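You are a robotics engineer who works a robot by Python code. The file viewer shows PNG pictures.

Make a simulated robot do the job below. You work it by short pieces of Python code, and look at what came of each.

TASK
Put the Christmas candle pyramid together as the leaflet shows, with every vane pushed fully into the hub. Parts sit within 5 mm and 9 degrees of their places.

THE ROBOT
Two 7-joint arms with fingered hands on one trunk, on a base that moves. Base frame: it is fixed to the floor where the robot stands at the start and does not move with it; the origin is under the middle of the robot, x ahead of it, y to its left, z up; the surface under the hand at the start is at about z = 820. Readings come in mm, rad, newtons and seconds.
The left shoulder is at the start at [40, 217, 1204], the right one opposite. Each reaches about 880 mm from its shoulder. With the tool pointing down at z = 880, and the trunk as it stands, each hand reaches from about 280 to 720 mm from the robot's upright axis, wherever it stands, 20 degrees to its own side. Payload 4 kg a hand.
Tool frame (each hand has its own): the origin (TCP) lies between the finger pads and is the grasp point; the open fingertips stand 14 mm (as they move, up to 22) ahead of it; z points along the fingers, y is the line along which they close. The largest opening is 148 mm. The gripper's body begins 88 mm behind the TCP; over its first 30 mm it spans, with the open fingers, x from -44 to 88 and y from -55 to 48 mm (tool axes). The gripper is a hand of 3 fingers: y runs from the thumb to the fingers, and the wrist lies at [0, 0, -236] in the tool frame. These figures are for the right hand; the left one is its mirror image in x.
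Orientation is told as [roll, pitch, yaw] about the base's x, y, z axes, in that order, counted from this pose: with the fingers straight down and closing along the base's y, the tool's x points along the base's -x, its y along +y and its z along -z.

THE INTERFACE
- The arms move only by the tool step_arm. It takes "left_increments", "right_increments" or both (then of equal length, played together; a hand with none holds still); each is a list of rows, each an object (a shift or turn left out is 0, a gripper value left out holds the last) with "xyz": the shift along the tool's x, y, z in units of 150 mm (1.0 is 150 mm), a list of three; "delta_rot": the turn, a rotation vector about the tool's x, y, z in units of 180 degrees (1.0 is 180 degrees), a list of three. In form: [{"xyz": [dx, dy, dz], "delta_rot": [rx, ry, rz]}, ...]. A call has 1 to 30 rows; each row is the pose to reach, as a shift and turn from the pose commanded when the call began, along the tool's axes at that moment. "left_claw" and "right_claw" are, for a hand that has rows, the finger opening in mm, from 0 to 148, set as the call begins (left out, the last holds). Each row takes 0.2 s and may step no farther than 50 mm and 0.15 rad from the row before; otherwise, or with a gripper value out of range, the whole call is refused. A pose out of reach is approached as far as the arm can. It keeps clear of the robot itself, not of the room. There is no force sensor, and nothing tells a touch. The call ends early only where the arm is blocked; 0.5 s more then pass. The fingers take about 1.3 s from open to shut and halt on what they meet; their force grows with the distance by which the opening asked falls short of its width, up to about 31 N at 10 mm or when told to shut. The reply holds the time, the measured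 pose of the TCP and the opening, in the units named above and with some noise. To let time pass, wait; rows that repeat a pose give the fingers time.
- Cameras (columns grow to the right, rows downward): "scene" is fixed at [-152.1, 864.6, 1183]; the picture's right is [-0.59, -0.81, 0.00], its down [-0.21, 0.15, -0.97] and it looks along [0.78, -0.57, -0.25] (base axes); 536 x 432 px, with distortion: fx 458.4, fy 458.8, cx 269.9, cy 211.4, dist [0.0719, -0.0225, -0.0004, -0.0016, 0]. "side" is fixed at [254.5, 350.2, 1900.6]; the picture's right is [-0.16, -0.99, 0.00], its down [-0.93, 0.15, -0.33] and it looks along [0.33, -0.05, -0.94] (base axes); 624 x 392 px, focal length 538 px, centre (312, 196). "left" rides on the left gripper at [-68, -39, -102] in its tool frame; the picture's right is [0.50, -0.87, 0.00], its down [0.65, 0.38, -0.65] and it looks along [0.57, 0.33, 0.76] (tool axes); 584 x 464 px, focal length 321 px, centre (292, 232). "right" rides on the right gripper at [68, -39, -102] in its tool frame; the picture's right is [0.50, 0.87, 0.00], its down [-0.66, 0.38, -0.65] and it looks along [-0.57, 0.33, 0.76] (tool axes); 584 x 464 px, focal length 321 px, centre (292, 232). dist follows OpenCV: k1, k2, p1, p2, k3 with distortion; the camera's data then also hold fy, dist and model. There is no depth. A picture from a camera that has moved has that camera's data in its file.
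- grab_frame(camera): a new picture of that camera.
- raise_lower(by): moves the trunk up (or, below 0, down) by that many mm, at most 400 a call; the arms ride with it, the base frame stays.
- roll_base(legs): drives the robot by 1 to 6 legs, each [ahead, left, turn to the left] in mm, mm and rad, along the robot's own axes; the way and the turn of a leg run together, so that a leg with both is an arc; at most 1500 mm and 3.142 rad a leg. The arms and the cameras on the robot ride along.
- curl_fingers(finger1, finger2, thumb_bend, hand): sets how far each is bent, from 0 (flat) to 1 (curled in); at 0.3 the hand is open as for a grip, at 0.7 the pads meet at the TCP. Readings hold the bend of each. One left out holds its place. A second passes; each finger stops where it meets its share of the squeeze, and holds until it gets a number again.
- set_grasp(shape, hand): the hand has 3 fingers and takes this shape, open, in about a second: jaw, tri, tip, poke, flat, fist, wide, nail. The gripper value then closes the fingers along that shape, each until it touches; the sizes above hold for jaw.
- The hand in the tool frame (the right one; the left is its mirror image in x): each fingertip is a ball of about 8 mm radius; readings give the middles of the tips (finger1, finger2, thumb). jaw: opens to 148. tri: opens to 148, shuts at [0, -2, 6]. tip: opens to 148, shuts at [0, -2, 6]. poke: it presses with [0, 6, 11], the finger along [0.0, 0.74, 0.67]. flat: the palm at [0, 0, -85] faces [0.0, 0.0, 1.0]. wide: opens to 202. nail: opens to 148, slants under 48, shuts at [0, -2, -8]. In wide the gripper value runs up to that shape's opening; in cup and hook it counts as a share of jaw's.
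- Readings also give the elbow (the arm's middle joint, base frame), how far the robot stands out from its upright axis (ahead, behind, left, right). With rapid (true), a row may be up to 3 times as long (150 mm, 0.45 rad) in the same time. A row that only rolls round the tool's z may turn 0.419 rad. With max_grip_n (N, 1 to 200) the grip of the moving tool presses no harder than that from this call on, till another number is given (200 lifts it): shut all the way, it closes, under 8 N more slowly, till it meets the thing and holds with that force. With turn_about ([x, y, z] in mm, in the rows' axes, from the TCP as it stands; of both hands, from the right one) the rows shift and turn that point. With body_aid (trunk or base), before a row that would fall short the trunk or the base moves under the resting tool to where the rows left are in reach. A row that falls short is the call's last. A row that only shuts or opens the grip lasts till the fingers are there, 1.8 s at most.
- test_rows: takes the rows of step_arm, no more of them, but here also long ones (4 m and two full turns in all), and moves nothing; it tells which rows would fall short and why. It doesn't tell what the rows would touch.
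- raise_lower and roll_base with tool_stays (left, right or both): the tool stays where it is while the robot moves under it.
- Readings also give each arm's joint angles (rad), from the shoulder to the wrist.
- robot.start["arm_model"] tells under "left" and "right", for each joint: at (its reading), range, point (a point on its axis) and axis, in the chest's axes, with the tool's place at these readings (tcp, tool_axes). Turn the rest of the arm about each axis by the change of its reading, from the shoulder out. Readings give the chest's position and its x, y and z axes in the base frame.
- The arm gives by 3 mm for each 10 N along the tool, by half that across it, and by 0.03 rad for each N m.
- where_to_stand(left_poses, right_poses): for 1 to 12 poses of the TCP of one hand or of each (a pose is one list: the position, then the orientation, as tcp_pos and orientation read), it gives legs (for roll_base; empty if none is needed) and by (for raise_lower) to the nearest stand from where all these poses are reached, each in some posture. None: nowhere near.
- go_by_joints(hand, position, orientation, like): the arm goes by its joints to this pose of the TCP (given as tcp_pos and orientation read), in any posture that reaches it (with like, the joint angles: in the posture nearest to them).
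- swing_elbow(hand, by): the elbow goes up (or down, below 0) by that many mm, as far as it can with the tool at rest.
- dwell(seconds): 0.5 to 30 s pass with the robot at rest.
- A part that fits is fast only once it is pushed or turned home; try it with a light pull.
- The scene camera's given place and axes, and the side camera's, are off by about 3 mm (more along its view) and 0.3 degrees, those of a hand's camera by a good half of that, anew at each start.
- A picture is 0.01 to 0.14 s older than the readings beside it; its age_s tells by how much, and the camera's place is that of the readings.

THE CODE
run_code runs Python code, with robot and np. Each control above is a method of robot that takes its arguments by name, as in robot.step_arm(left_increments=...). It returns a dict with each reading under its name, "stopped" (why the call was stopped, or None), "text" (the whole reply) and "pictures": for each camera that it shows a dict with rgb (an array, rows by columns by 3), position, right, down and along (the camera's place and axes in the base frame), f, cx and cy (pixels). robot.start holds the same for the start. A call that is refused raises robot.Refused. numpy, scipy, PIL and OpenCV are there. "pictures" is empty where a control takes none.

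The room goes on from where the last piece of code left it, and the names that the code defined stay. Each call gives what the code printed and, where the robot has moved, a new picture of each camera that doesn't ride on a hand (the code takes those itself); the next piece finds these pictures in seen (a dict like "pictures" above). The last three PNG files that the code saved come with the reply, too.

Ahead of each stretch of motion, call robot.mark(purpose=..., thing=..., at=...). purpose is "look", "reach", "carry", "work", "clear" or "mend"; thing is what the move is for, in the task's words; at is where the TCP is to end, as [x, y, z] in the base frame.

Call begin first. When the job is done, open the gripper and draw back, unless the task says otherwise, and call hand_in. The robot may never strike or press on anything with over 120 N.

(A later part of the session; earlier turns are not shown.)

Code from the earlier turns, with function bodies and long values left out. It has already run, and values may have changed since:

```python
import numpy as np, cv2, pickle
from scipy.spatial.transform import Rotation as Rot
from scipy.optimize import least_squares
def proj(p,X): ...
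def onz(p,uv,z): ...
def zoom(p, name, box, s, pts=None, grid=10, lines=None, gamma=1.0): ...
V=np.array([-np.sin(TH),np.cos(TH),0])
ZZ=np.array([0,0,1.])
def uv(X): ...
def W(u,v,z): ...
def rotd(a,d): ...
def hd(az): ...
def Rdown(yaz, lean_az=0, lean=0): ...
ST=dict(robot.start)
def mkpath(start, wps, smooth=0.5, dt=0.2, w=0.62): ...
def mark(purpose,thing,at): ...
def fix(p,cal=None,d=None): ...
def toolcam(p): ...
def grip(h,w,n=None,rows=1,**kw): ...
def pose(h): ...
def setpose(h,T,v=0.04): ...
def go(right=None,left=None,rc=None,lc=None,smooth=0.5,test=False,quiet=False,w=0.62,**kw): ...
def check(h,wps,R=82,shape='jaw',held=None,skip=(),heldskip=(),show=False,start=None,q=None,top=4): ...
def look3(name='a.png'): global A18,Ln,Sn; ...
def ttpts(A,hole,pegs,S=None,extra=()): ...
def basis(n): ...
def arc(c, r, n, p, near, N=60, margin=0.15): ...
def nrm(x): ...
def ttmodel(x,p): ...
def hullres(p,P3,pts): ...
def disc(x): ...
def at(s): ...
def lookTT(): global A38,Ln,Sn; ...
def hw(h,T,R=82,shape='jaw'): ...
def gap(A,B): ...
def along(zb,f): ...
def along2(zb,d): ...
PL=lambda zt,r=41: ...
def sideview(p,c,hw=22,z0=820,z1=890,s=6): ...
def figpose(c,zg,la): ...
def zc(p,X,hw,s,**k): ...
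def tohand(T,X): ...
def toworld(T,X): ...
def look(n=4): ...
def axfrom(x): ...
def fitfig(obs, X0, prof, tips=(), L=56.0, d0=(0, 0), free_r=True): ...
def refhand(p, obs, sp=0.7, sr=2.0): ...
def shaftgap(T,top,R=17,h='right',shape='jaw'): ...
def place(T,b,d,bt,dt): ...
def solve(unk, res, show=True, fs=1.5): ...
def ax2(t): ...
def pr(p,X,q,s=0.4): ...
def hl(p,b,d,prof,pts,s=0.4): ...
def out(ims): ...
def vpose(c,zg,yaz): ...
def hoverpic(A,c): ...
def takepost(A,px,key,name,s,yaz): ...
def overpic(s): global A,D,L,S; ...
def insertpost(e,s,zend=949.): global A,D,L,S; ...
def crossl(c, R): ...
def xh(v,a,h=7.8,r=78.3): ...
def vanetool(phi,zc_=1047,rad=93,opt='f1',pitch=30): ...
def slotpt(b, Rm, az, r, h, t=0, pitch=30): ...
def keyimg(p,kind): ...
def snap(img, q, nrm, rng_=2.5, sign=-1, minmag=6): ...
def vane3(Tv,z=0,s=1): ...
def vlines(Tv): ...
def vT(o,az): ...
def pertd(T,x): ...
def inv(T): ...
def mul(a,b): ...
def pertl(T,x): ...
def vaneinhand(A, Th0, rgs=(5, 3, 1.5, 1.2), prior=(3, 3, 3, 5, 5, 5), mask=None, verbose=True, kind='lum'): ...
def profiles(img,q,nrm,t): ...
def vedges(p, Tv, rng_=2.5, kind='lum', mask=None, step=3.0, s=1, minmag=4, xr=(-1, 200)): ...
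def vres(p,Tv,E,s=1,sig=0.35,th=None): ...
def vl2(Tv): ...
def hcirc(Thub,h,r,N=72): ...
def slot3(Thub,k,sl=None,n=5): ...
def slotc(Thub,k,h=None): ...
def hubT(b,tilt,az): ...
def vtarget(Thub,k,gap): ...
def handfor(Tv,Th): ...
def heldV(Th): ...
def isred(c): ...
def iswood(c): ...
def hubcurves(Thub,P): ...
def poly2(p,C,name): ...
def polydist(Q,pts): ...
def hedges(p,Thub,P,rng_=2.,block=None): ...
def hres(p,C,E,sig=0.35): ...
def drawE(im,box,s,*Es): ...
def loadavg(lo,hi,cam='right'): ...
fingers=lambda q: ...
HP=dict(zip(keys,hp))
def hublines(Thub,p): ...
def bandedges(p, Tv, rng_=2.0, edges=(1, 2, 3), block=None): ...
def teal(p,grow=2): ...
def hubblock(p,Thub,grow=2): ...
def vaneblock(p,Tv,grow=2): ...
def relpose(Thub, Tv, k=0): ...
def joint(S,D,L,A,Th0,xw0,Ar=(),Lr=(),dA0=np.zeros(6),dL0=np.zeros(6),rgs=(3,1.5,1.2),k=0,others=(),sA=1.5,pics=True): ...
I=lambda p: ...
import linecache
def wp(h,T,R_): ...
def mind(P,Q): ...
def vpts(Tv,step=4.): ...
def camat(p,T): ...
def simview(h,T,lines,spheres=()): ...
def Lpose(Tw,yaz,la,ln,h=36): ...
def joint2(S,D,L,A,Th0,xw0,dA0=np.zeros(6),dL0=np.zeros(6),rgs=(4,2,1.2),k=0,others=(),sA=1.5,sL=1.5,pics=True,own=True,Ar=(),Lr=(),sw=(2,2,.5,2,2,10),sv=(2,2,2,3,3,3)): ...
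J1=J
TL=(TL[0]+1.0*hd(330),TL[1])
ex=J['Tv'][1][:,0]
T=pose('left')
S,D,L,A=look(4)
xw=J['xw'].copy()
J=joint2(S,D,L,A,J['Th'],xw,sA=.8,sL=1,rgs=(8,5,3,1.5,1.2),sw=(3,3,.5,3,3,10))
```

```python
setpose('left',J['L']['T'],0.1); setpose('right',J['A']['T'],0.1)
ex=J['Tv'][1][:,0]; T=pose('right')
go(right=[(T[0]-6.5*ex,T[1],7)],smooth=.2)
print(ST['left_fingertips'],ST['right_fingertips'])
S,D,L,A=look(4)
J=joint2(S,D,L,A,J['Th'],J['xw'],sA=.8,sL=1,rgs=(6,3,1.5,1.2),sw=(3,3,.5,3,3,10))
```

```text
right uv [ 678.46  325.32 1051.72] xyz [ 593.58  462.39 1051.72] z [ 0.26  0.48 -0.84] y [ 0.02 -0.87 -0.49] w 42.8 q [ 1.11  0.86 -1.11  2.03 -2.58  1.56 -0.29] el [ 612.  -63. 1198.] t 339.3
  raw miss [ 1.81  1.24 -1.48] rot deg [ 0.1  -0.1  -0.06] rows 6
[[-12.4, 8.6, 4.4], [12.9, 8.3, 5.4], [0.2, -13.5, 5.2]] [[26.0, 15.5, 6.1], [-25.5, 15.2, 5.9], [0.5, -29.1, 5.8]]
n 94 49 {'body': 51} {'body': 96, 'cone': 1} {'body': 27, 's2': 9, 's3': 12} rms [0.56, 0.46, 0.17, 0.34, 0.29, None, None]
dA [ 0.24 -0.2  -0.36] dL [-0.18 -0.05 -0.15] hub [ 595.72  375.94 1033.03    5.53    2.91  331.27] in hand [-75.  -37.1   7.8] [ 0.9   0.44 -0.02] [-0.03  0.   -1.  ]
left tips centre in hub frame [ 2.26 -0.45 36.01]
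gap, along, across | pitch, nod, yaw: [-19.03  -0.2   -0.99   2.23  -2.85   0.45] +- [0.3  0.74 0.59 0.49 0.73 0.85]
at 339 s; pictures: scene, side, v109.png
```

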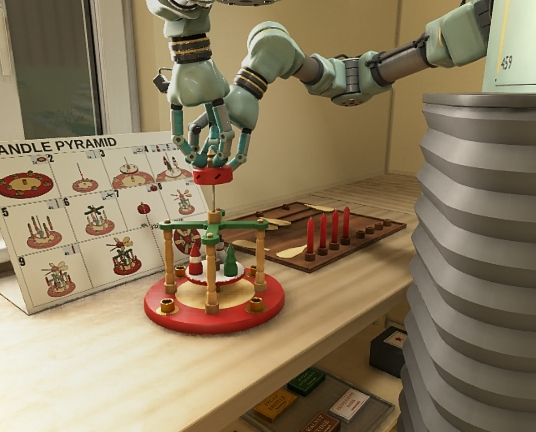

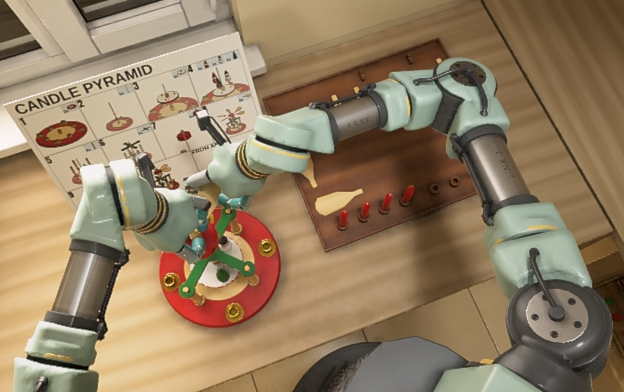

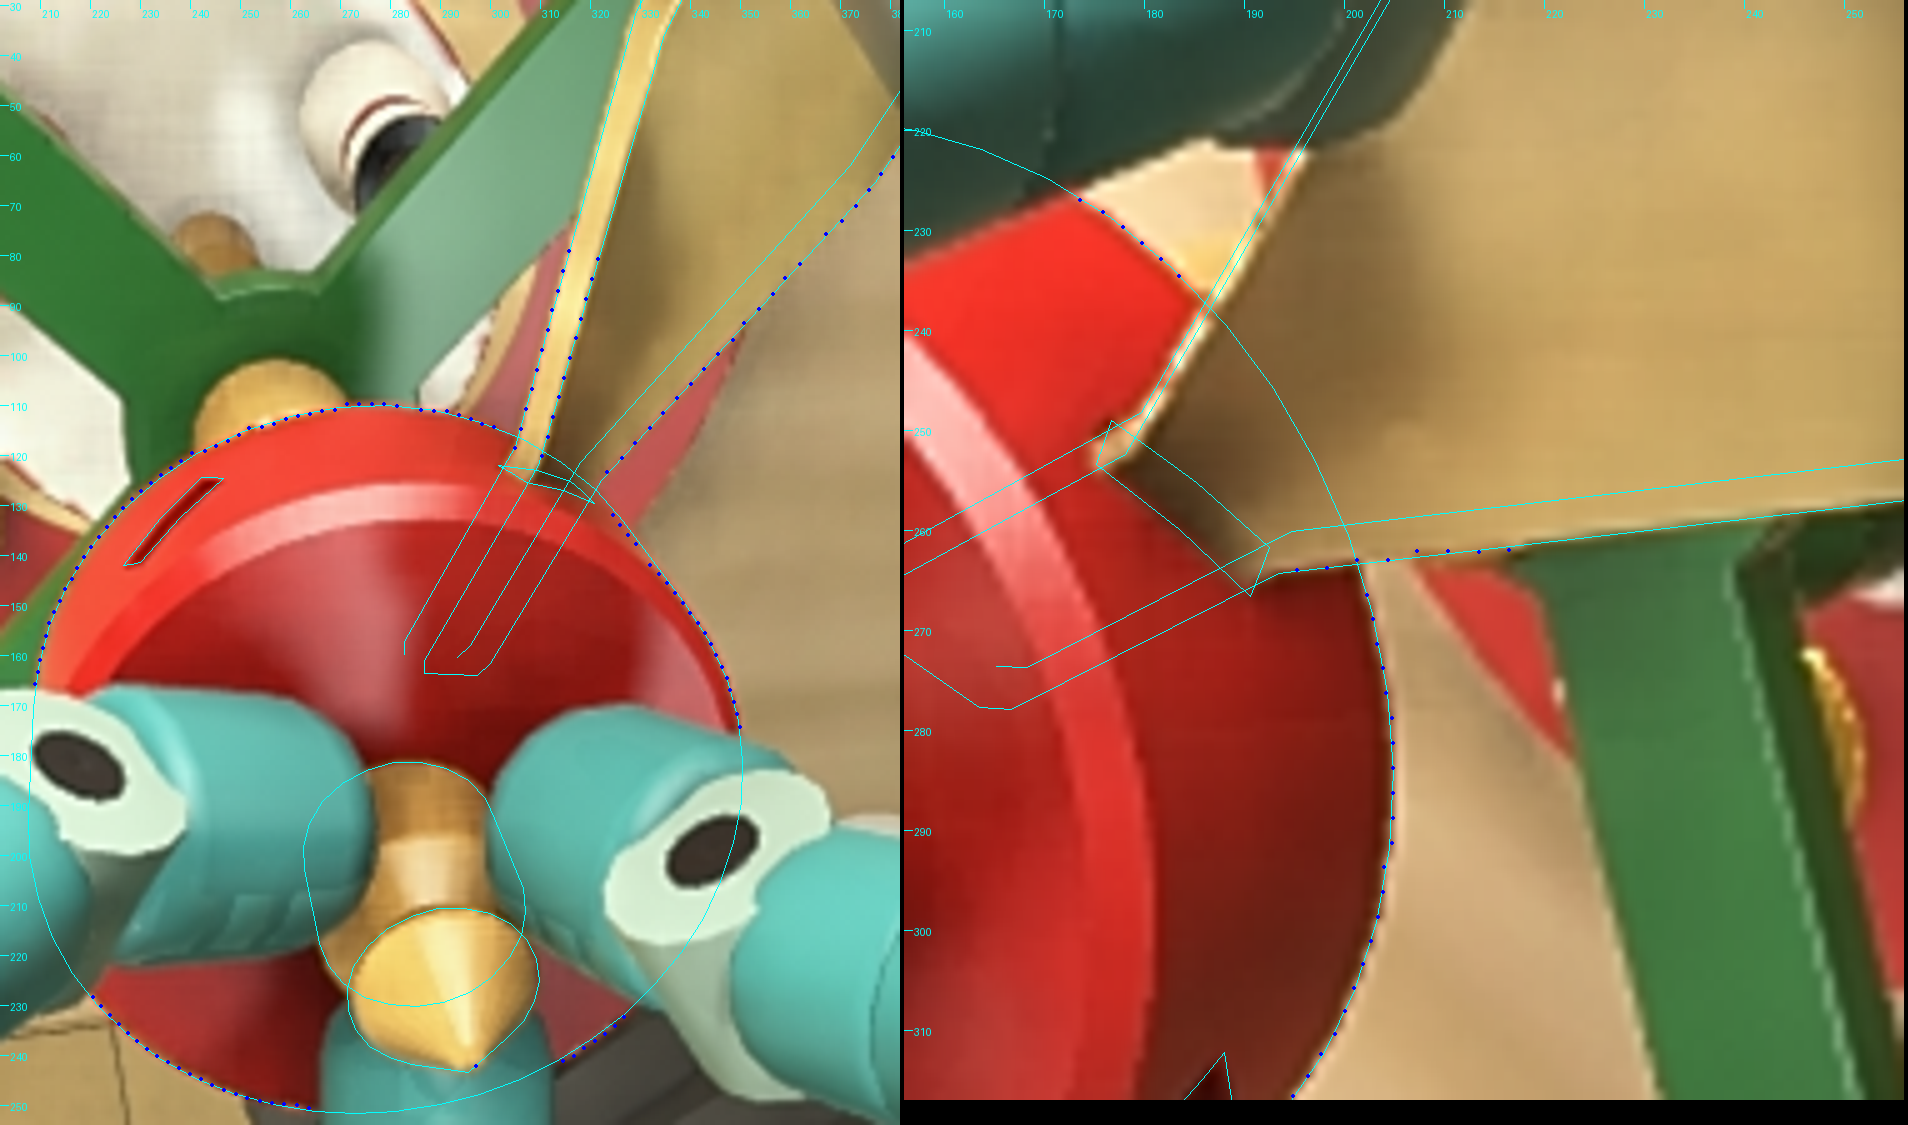

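```python
setpose('left',J['L']['T'],0.1); setpose('right',J['A']['T'],0.1)
Tt=vtarget(J['Tw'],0,-21.5); Tn=handfor(Tt,J['Th']); T=pose('right')
# go two thirds of the way in angle, all the way in depth
Rm=Rot.from_rotvec(.6*Rot.from_matrix(Tt[1]@J['Tv'][1].T).as_rotvec()).as_matrix()
c=J['Tv'][0]+10*J['Tv'][1][:,0]; ex=Rm@J['Tv'][1][:,0]
Tn=(c+Rm@(T[0]-c)-2.5*ex,Rm@T[1]); print(uv(Tn[0]-T[0]))
go(right=[(*Tn,5)],smooth=.2,max_grip_n=7)
print(ST['left_fingertips'],ST['right_fingertips'])
S,D,L,A=look(4)
J=joint2(S,D,L,A,J['Th'],J['xw'],sA=.8,sL=1,rgs=(6,3,1.5,1.2),sw=(3,3,.5,3,3,10))
```

```text
[-1.52  2.03 -1.92]
right uv [ 677.33  327.01 1049.22] xyz [ 592.12  463.79 1049.22] z [ 0.23  0.47 -0.85] y [ 0.01 -0.87 -0.48] w 42.3 q [ 1.12  0.86 -1.11  2.01 -2.55  1.56 -0.31] el [ 611.  -58. 1198.] t 340.4
  raw miss [ 0.43 -0.4  -0.6 ] rot deg [ 0.05 -0.47 -0.35] rows 5
[[-11.9, 7.6, 4.5], [12.9, 8.3, 5.4], [0.2, -13.5, 5.2]] [[25.3, 14.9, 5.8], [-24.6, 14.8, 6.0], [-0.4, -27.9, 5.9]]
n 91 46 {'body': 51} {'body': 94} {'body': 29, 's2': 8, 's3': 12} rms [0.75, 0.39, 0.22, 0.33, 0.4, None, None]
dA [ 0.62 -0.46  0.26] dL [-0.84  0.32  0.11] hub [ 594.32  376.82 1032.87    6.25    1.02  331.65] in hand [-74.7 -37.1   7.7] [ 0.9   0.44 -0.03] [-0.04  0.01 -1.  ]
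left tips centre in hub frame [ 2.51 -0.31 36.26]
gap, along, across | pitch, nod, yaw: [-18.81   0.32  -0.66   1.04  -3.01   0.38] +- [0.33 0.9  0.7  0.6  0.74 0.89]
at 340 s; pictures: scene, side, v110.png
```

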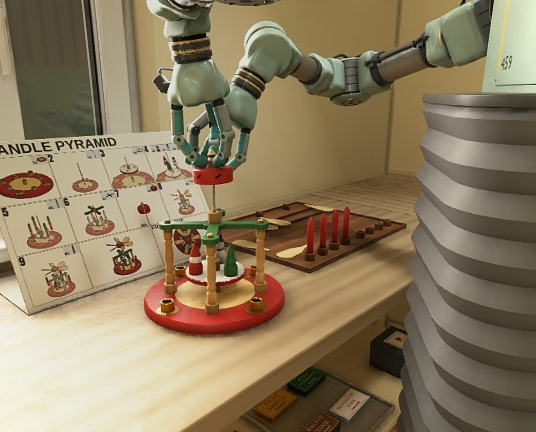

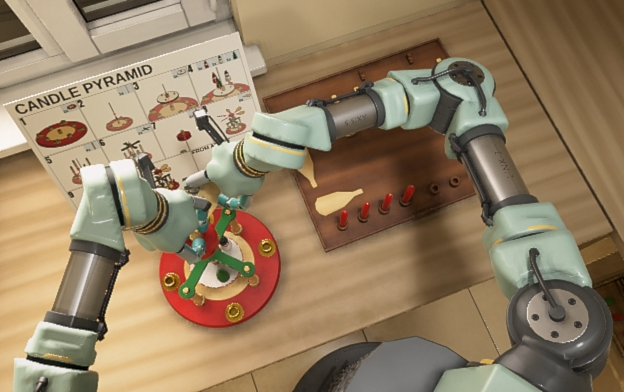

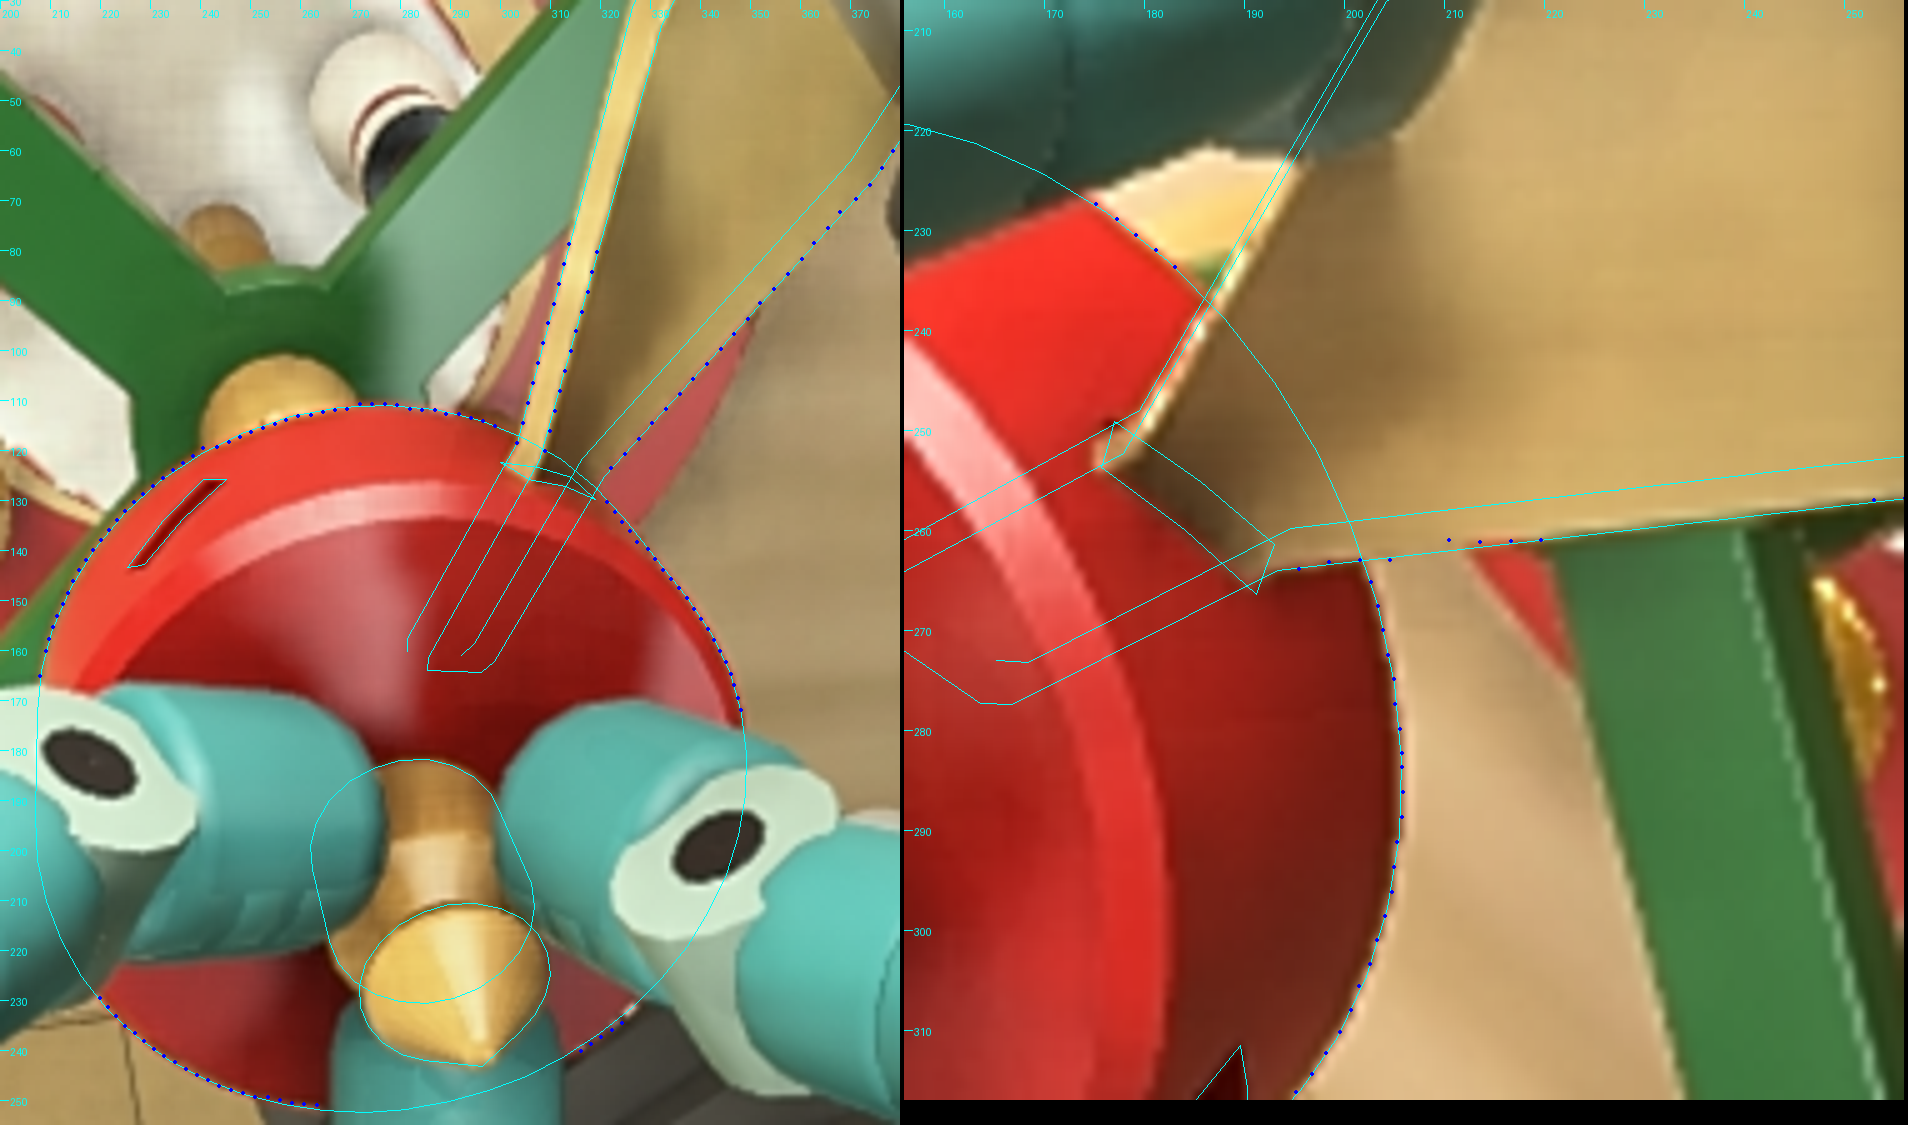

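```python
setpose('left',J['L']['T'],0.1); setpose('right',J['A']['T'],0.1)
Jhome=J
ex=J['Tv'][1][:,0]; T=pose('right')
mark('work','light pull on first vane',T[0]+5*ex)
go(right=[(T[0]+5.5*ex+1.5*ZZ,T[1],8)],smooth=.2,max_grip_n=2)
print(ST['left_fingertips'],ST['right_fingertips'])
S,D,L,A=look(4)
J=joint2(S,D,L,A,J['Th'],J['xw'],sA=.8,sL=1,rgs=(6,3,1.5,1.2),sw=(3,3,.5,3,3,10))
```

```text
right uv [ 682.44  324.39 1050.87] xyz [ 597.66  462.33 1050.87] z [ 0.23  0.47 -0.85] y [ 0.01 -0.87 -0.49] w 41.4 q [ 1.12  0.86 -1.1   1.99 -2.53  1.56 -0.33] el [ 610.  -59. 1199.] t 341.8
  raw miss [-0.85  1.65 -0.29] rot deg [0.11 0.01 0.19] rows 5
[[-13.2, 6.9, 4.8], [12.9, 8.3, 5.4], [-0.7, -14.0, 5.3]] [[25.3, 14.9, 5.8], [-25.8, 15.1, 6.0], [0.4, -28.9, 6.5]]
n 90 48 {'body': 51} {'body': 92, 'cone': 3} {'body': 28, 's2': 9, 's3': 12} rms [0.6, 0.43, 0.2, 0.38, 0.23, None, None]
dA [-0.86  0.27  0.41] dL [ 0.67 -0.28  0.08] hub [ 596.67  374.89 1032.47    5.34    3.25  331.82] in hand [-76.6 -36.1   9.6] [ 0.9   0.43 -0.04] [-0.05  0.01 -1.  ]
left tips centre in hub frame [ 1.35 -0.34 36.49]
gap, along, across | pitch, nod, yaw: [-18.8   -0.12  -0.97   1.74  -2.71   0.69] +- [0.3  0.84 0.65 0.48 0.71 0.85]
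at 342 s; pictures: scene, side, v111.png
```

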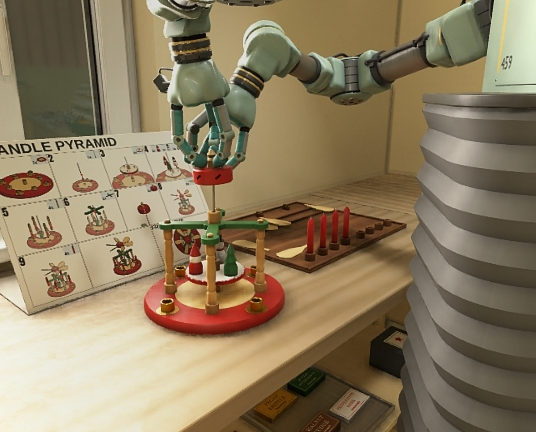

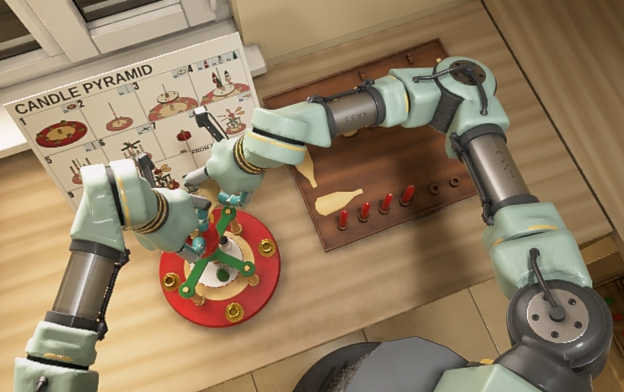

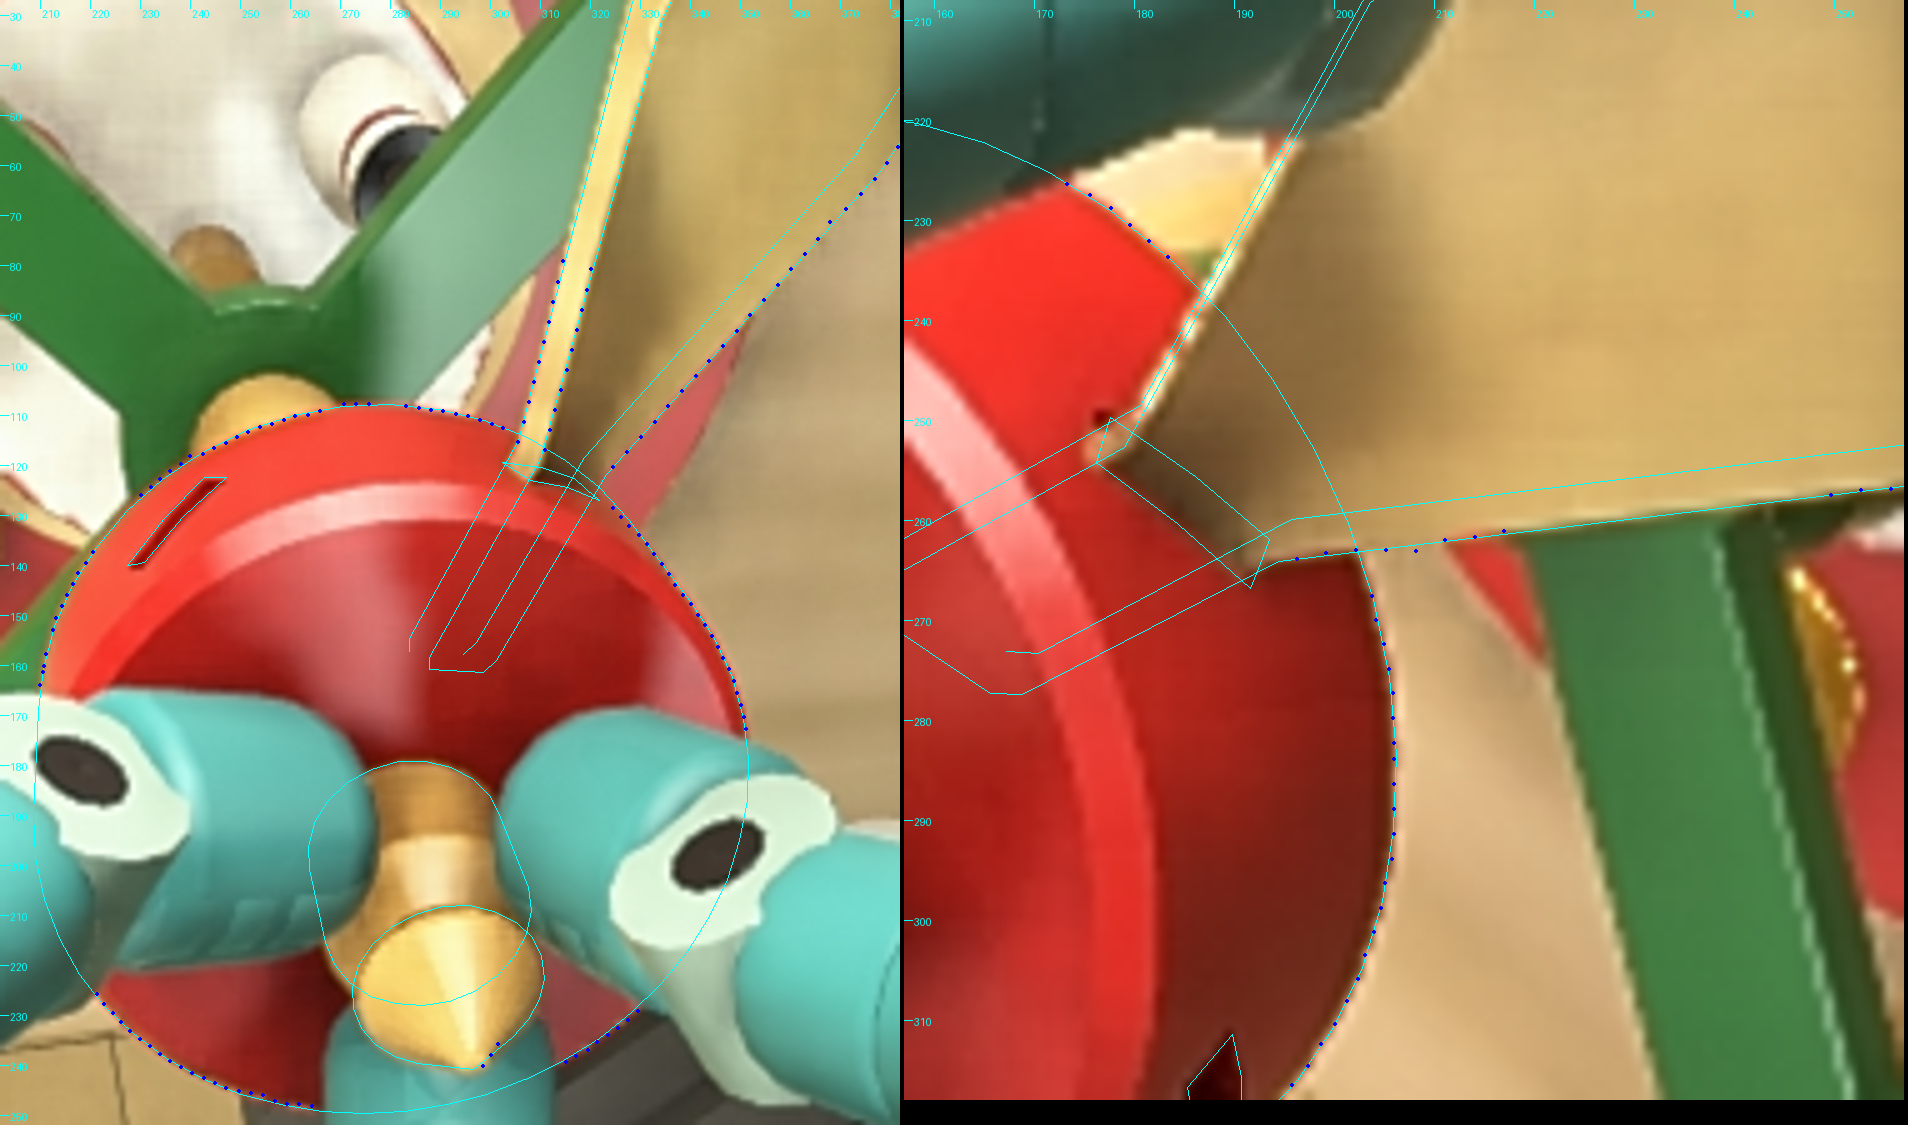

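```python
ks=sorted([k for k in linecache.cache if str(k).startswith('code')],key=lambda s:int(s[4:]))
class PL(list): pass
if '_mk' not in globals(): _mk=mkpath
def mkpath(start,wps,smooth=.5,dt=.2,w=.62):
    return list(wps) if isinstance(wps,PL) else _mk(start,wps,smooth,dt,w)
def arc(T,c,deg,n,shift=np.zeros(3)):
    s=(1-np.cos(np.pi*np.arange(1,n+1)/n))/2; s=.6*s+.4*np.arange(1,n+1)/n
    return [(c+rotd(ZZ,deg*t)@(T[0]-c)+t*shift,rotd(ZZ,deg*t)@T[1]) for t in s]
def padto(P,T0,pre,n): P=[T0]*pre+list(P); return PL(P+[P[-1]]*(n-len(P)))
setpose('left',J['L']['T'],0.1); setpose('right',J['A']['T'],0.1)
T=pose('right'); TL=pose('left'); TL0=TL
Pv,Rv=vpose(W(795.5,-241,0),835.2,120)
wps=[(T[0]-30*T[1][:,2],T[1],70),(T[0]-45*T[1][:,2]+45*hd(300),T[1],200),(W(770,60,1030),Rdown(195,240,14),240),(Pv+[0,0,75]+20*V,Rv,240),(Pv+[0,0,42],Rv,90)]
PR_=[T,T]+mkpath(T,wps); n=len(PR_); print(n)
cF=toworld(J['Tw'],[0,0,35])[0]; print(uv(cF))
PL_=padto(arc(TL,cF,58.3,11),TL,9,n)
print([mind(wp('right',a,41),wp('left',b,15))[0] for a,b in zip(PR_,PL_)][:16])
print([mind(wp('right',a,41),vpts(J['Tv']))[0] for a in PR_][:12])
check('right',wps,R=41,top=5)
if go(right=PL(PR_),left=PL_,test=True):
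    mark('reach','second vane (left hand turns the hub)',Pv)
    go(right=PL(PR_),left=PL_,rc=66)
    S,D,L,A=look(6)
    Tv4=vT(W(874.5,-241,835),180)
    out([zoom(A,None,(120,40,460,300),3,lines=vlines(Tv4)),zoom(L,None,(150,0,450,300),3)])
```

```text
32
[ 598.54  376.02 1067.4 ]
[27.1, 27.1, 27.0, 26.5, 29.0, 43.1, 65.3, 90.2, 112.7, 137.0, 160.9, 178.2, 195.3, 214.2, 232.9, 252.9]
[5.1, 5.1, 4.6, 6.0, 14.1, 25.5, 37.0, 47.7, 59.9, 78.2, 97.6, 120.1]
clear: [(('hand', 'table'), 35, 29), (('hand', 'hubm'), 36, 0), (('hand', 'qA'), 49, 0), (('hand', 'armA62'), 55, 0), (('hand', 'fin'), 59, 0)] q [ 0.88  1.36 -1.36  0.87 -1.74  1.32  0.74] err 0.0
32 rows: ok
right uv [ 797.43 -240.54  880.92] xyz [830.37 -65.14 880.92] z [-0.01  0.   -1.  ] y [-0.51  0.86  0.01] w 64.8 q [ 0.57  1.31 -0.85  0.85 -1.98  1.46  0.67] el [ 530. -227. 1214.] t 350.3
  raw miss [ 1.94  0.46 -2.29] rot deg [0.1  0.5  0.48] rows 32
left uv [ 598.39  377.96 1073.86] xyz [ 504.14  496.76 1073.86] z [ 0.17 -0.11 -0.98] y [-0.98  0.02 -0.18] w 17.2 q [ 1.5   0.05 -1.44  1.41 -2.26  1.78  0.16] el [ 328.  570. 1277.] t 350.3
  raw miss [-0.44  0.88 -0.93] rot deg [-0.22  0.18  0.06] rows 32
at 350 s; pictures: scene, side, v112.png
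```

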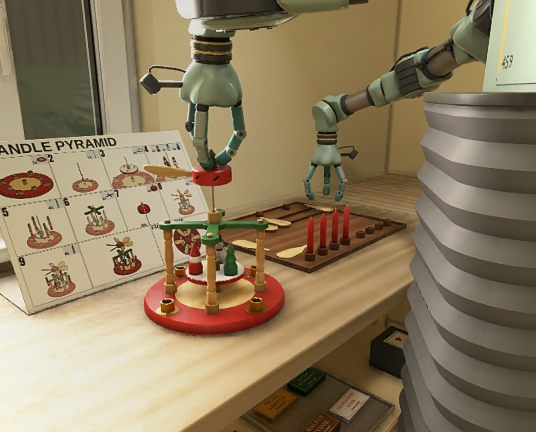

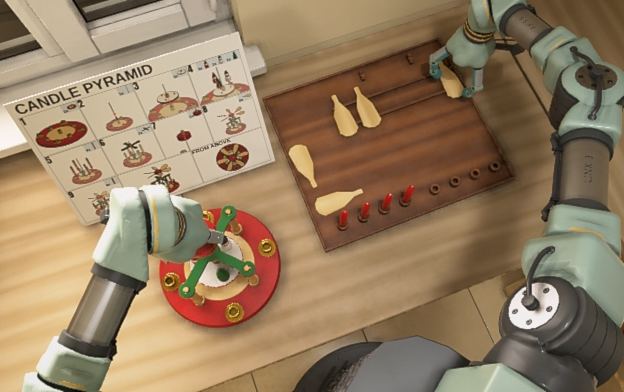

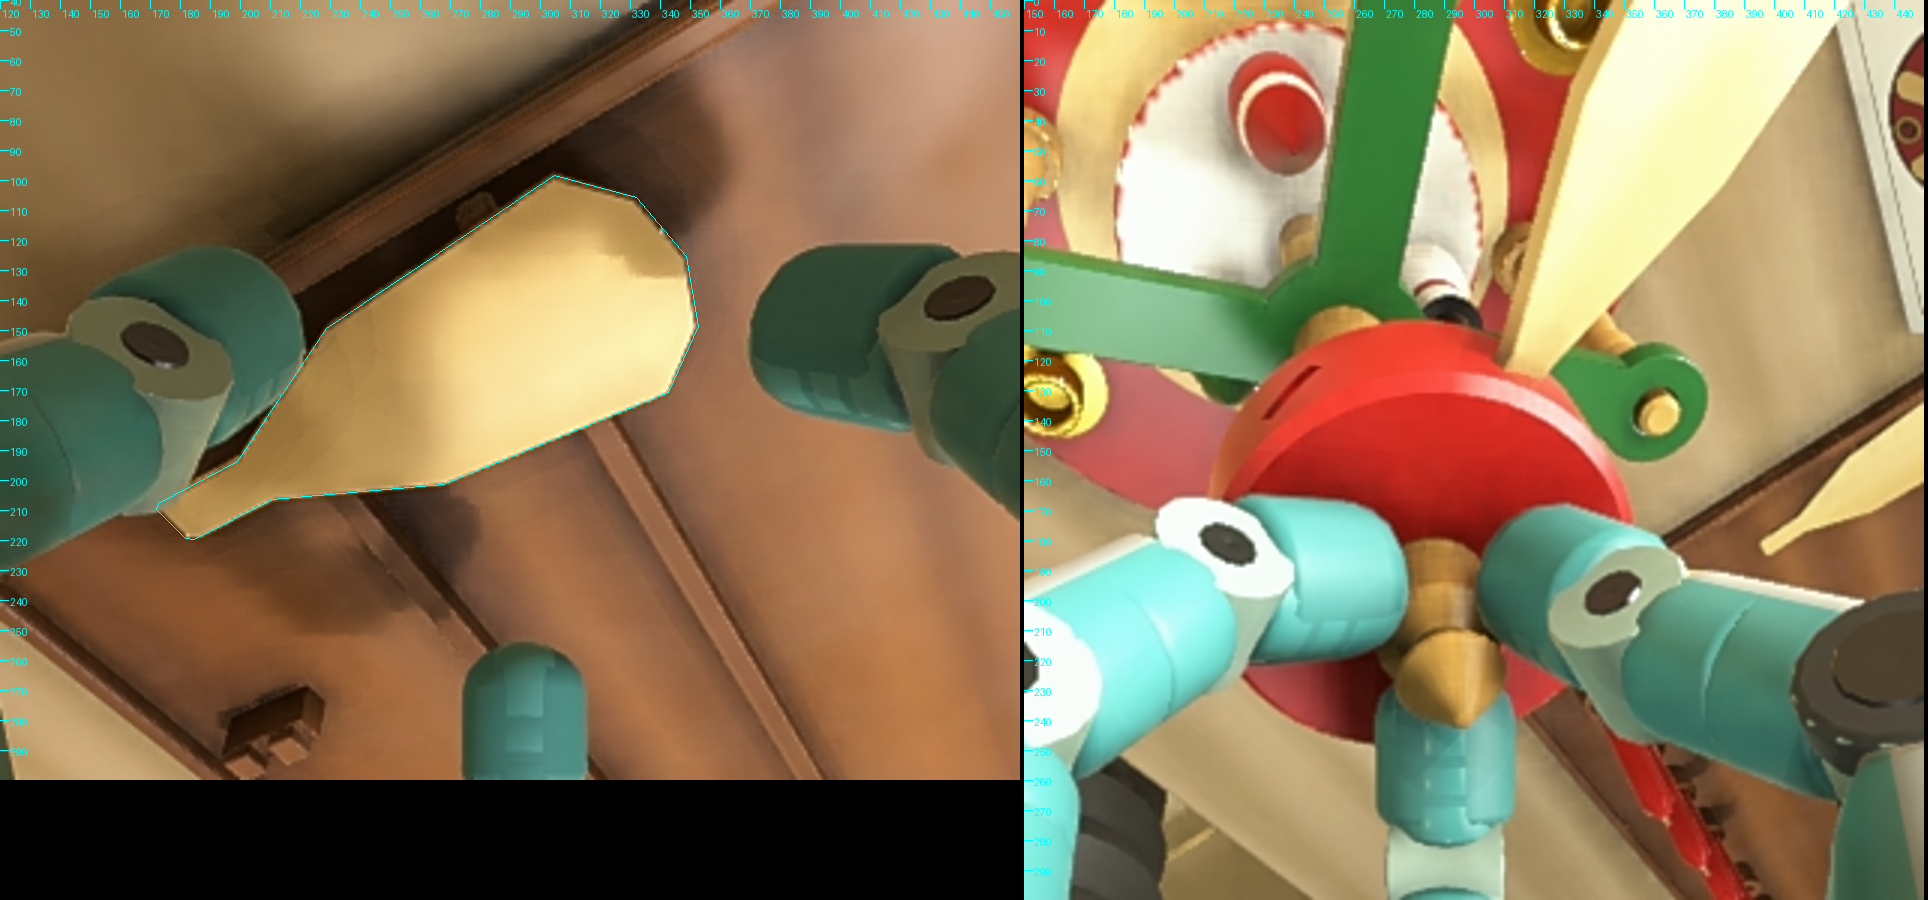

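```python
def fitflat(A,Tv0,D=None,rgs=(4,2,1.2),sz=.3,mask=None):
    x=np.zeros(6); d=np.zeros(6); tA=teal(A); Tc=pertl(Tv0,[70,0,0,0,0,0]); Tq=lambda x:pertl(pertd(Tc,x),[-70,0,0,0,0,0])
    for rg in rgs:
        E=vedges(fix(A,None,d),Tq(x),rg,mask=lambda q:not tA(q[None])[0] and (mask is None or mask(q)))
        ED=np.zeros((0,4))
        if D is not None: tD=teal(D,1); ED=vedges(D,Tq(x),1.5,mask=lambda q:not tD(q[None])[0])
        def res(v): return [vres(fix(A,None,v['d']),Tq(v['x']),E)]+([vres(D,Tq(v['x']),ED,sig=.6)] if len(ED) else [])
        v=solve({'x':(np.zeros(6),[6,6,sz,.3,.3,6]),'d':(np.zeros(6),[1.5,1.5,2,2,2,2])},res,show=False); x=v['x']; d=v['d']
    Tv=Tq(x); A_=fix(A,None,d); ax=uv(Tv[1][:,0])
    print('edges',len(E),len(ED),'rms',[np.sqrt((r**2).mean()).round(2) for r in res(v)],'tang tip',uv(Tv[0]),'az',round(np.degrees(np.arctan2(ax[1],ax[0]))%360,1),'hand corr',uv(d[:3]),d[3:].round(1))
    return Tv,A_
Tv4,A_=fitflat(A,Tv4,D)
out([zoom(A_,None,(180,0,440,170),7,gamma=.6,lines=vlines(Tv4)+[np.array([W(740,v,z),W(880,v,z)]) for v,z in ((-280,825.5),(-280,832))])])
out([zc(D,W(800,-270,830),50,10,gamma=.7,lines=[np.array([W(640,v,z),W(880,v,z)]) for v,z in ((-280,832),)])])
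```

```text
edges 108 13 rms [np.float64(0.23), np.float64(0.18)] tang tip [ 874.58 -241.63  834.9 ] az 180.2 hand corr [-0.6  -1.69  1.45] [ 0.  -0.2 -0.1]
at 350 s; pictures: v113.png, v114.png
```

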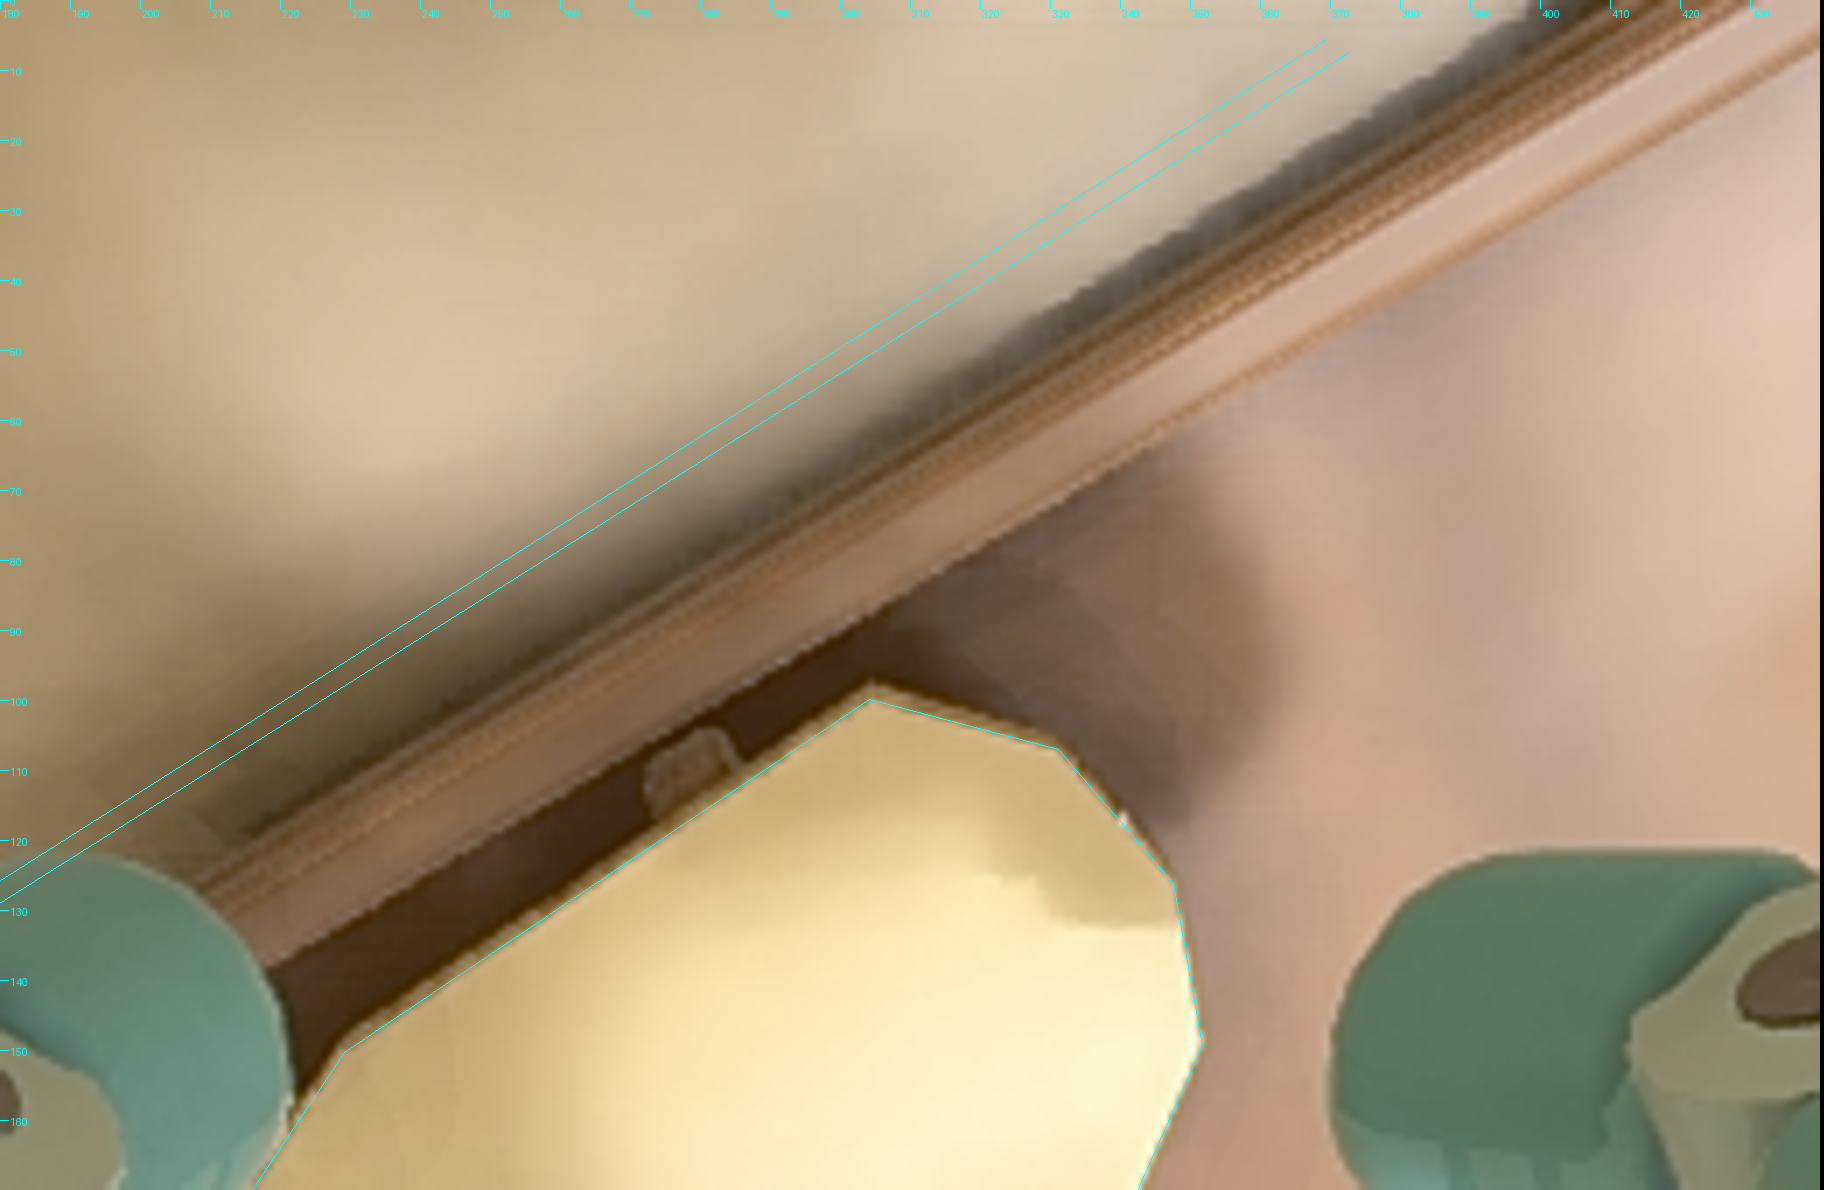

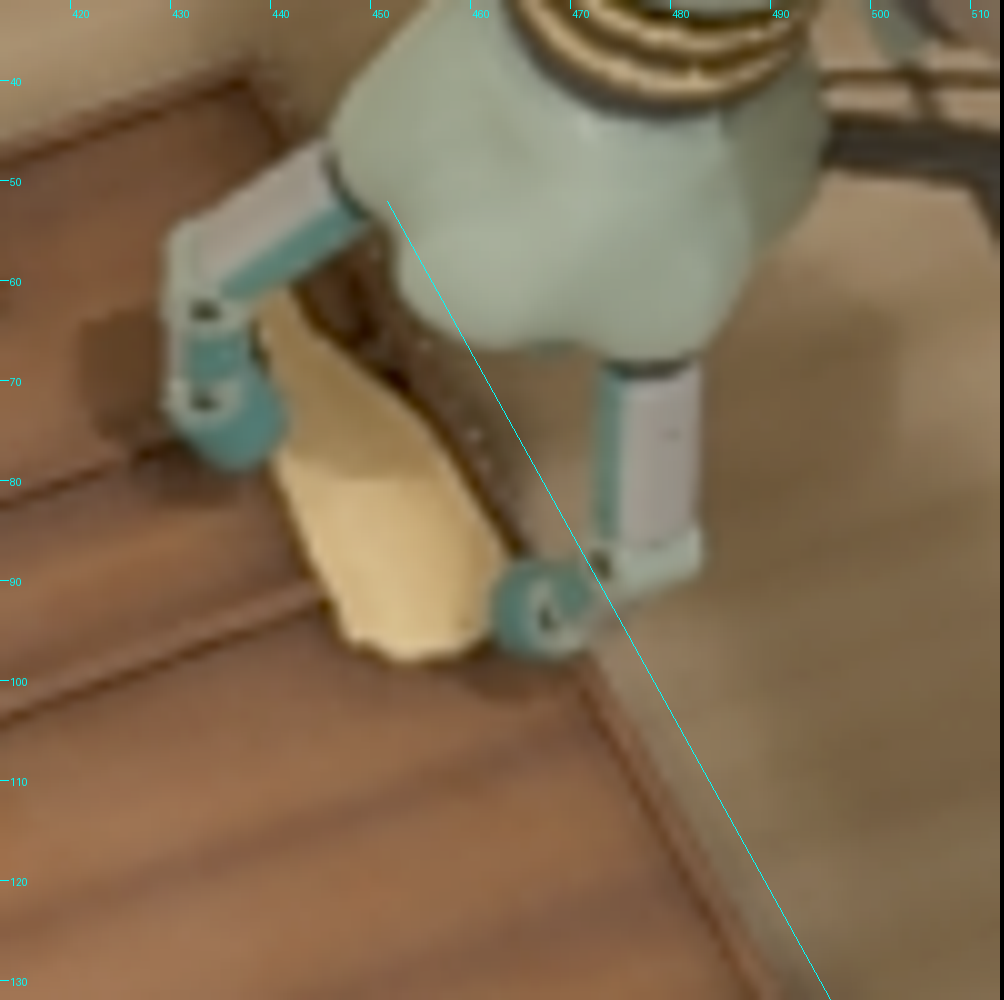

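```python
out([zoom(A_,None,(110,215,250,345),12,gamma=.6,grid=10)])
for z in (820,825.5,829,832,835):
    print(z,[uv(onz(A_,q,z)).round(1).tolist() for q in ((320,78),(320,75.5),(320,68),(320,64),(320,61),(320,58))])
print(uv(A_['position']))
out([zc(S,W(560,-100,828),45,14,gamma=.7)])
```

```text
820 [[770.1, -263.7, 820.0], [769.6, -264.7, 820.0], [768.1, -267.6, 820.0], [767.4, -269.2, 820.0], [766.8, -270.3, 820.0], [766.3, -271.4, 820.0]]
825.5 [[769.8, -265.2, 825.5], [769.3, -266.2, 825.5], [767.9, -269.0, 825.5], [767.2, -270.5, 825.5], [766.6, -271.6, 825.5], [766.1, -272.7, 825.5]]
829 [[769.6, -266.2, 829.0], [769.1, -267.1, 829.0], [767.8, -269.9, 829.0], [767.0, -271.4, 829.0], [766.5, -272.5, 829.0], [766.0, -273.5, 829.0]]
832 [[769.4, -267.0, 832.0], [769.0, -268.0, 832.0], [767.6, -270.7, 832.0], [766.9, -272.1, 832.0], [766.4, -273.2, 832.0], [765.9, -274.2, 832.0]]
835 [[769.3, -267.9, 835.0], [768.8, -268.8, 835.0], [767.5, -271.4, 835.0], [766.8, -272.8, 835.0], [766.3, -273.9, 835.0], [765.8, -274.9, 835.0]]
[ 761.05 -309.52  984.76]
at 350 s; pictures: v115.png, v116.png
```

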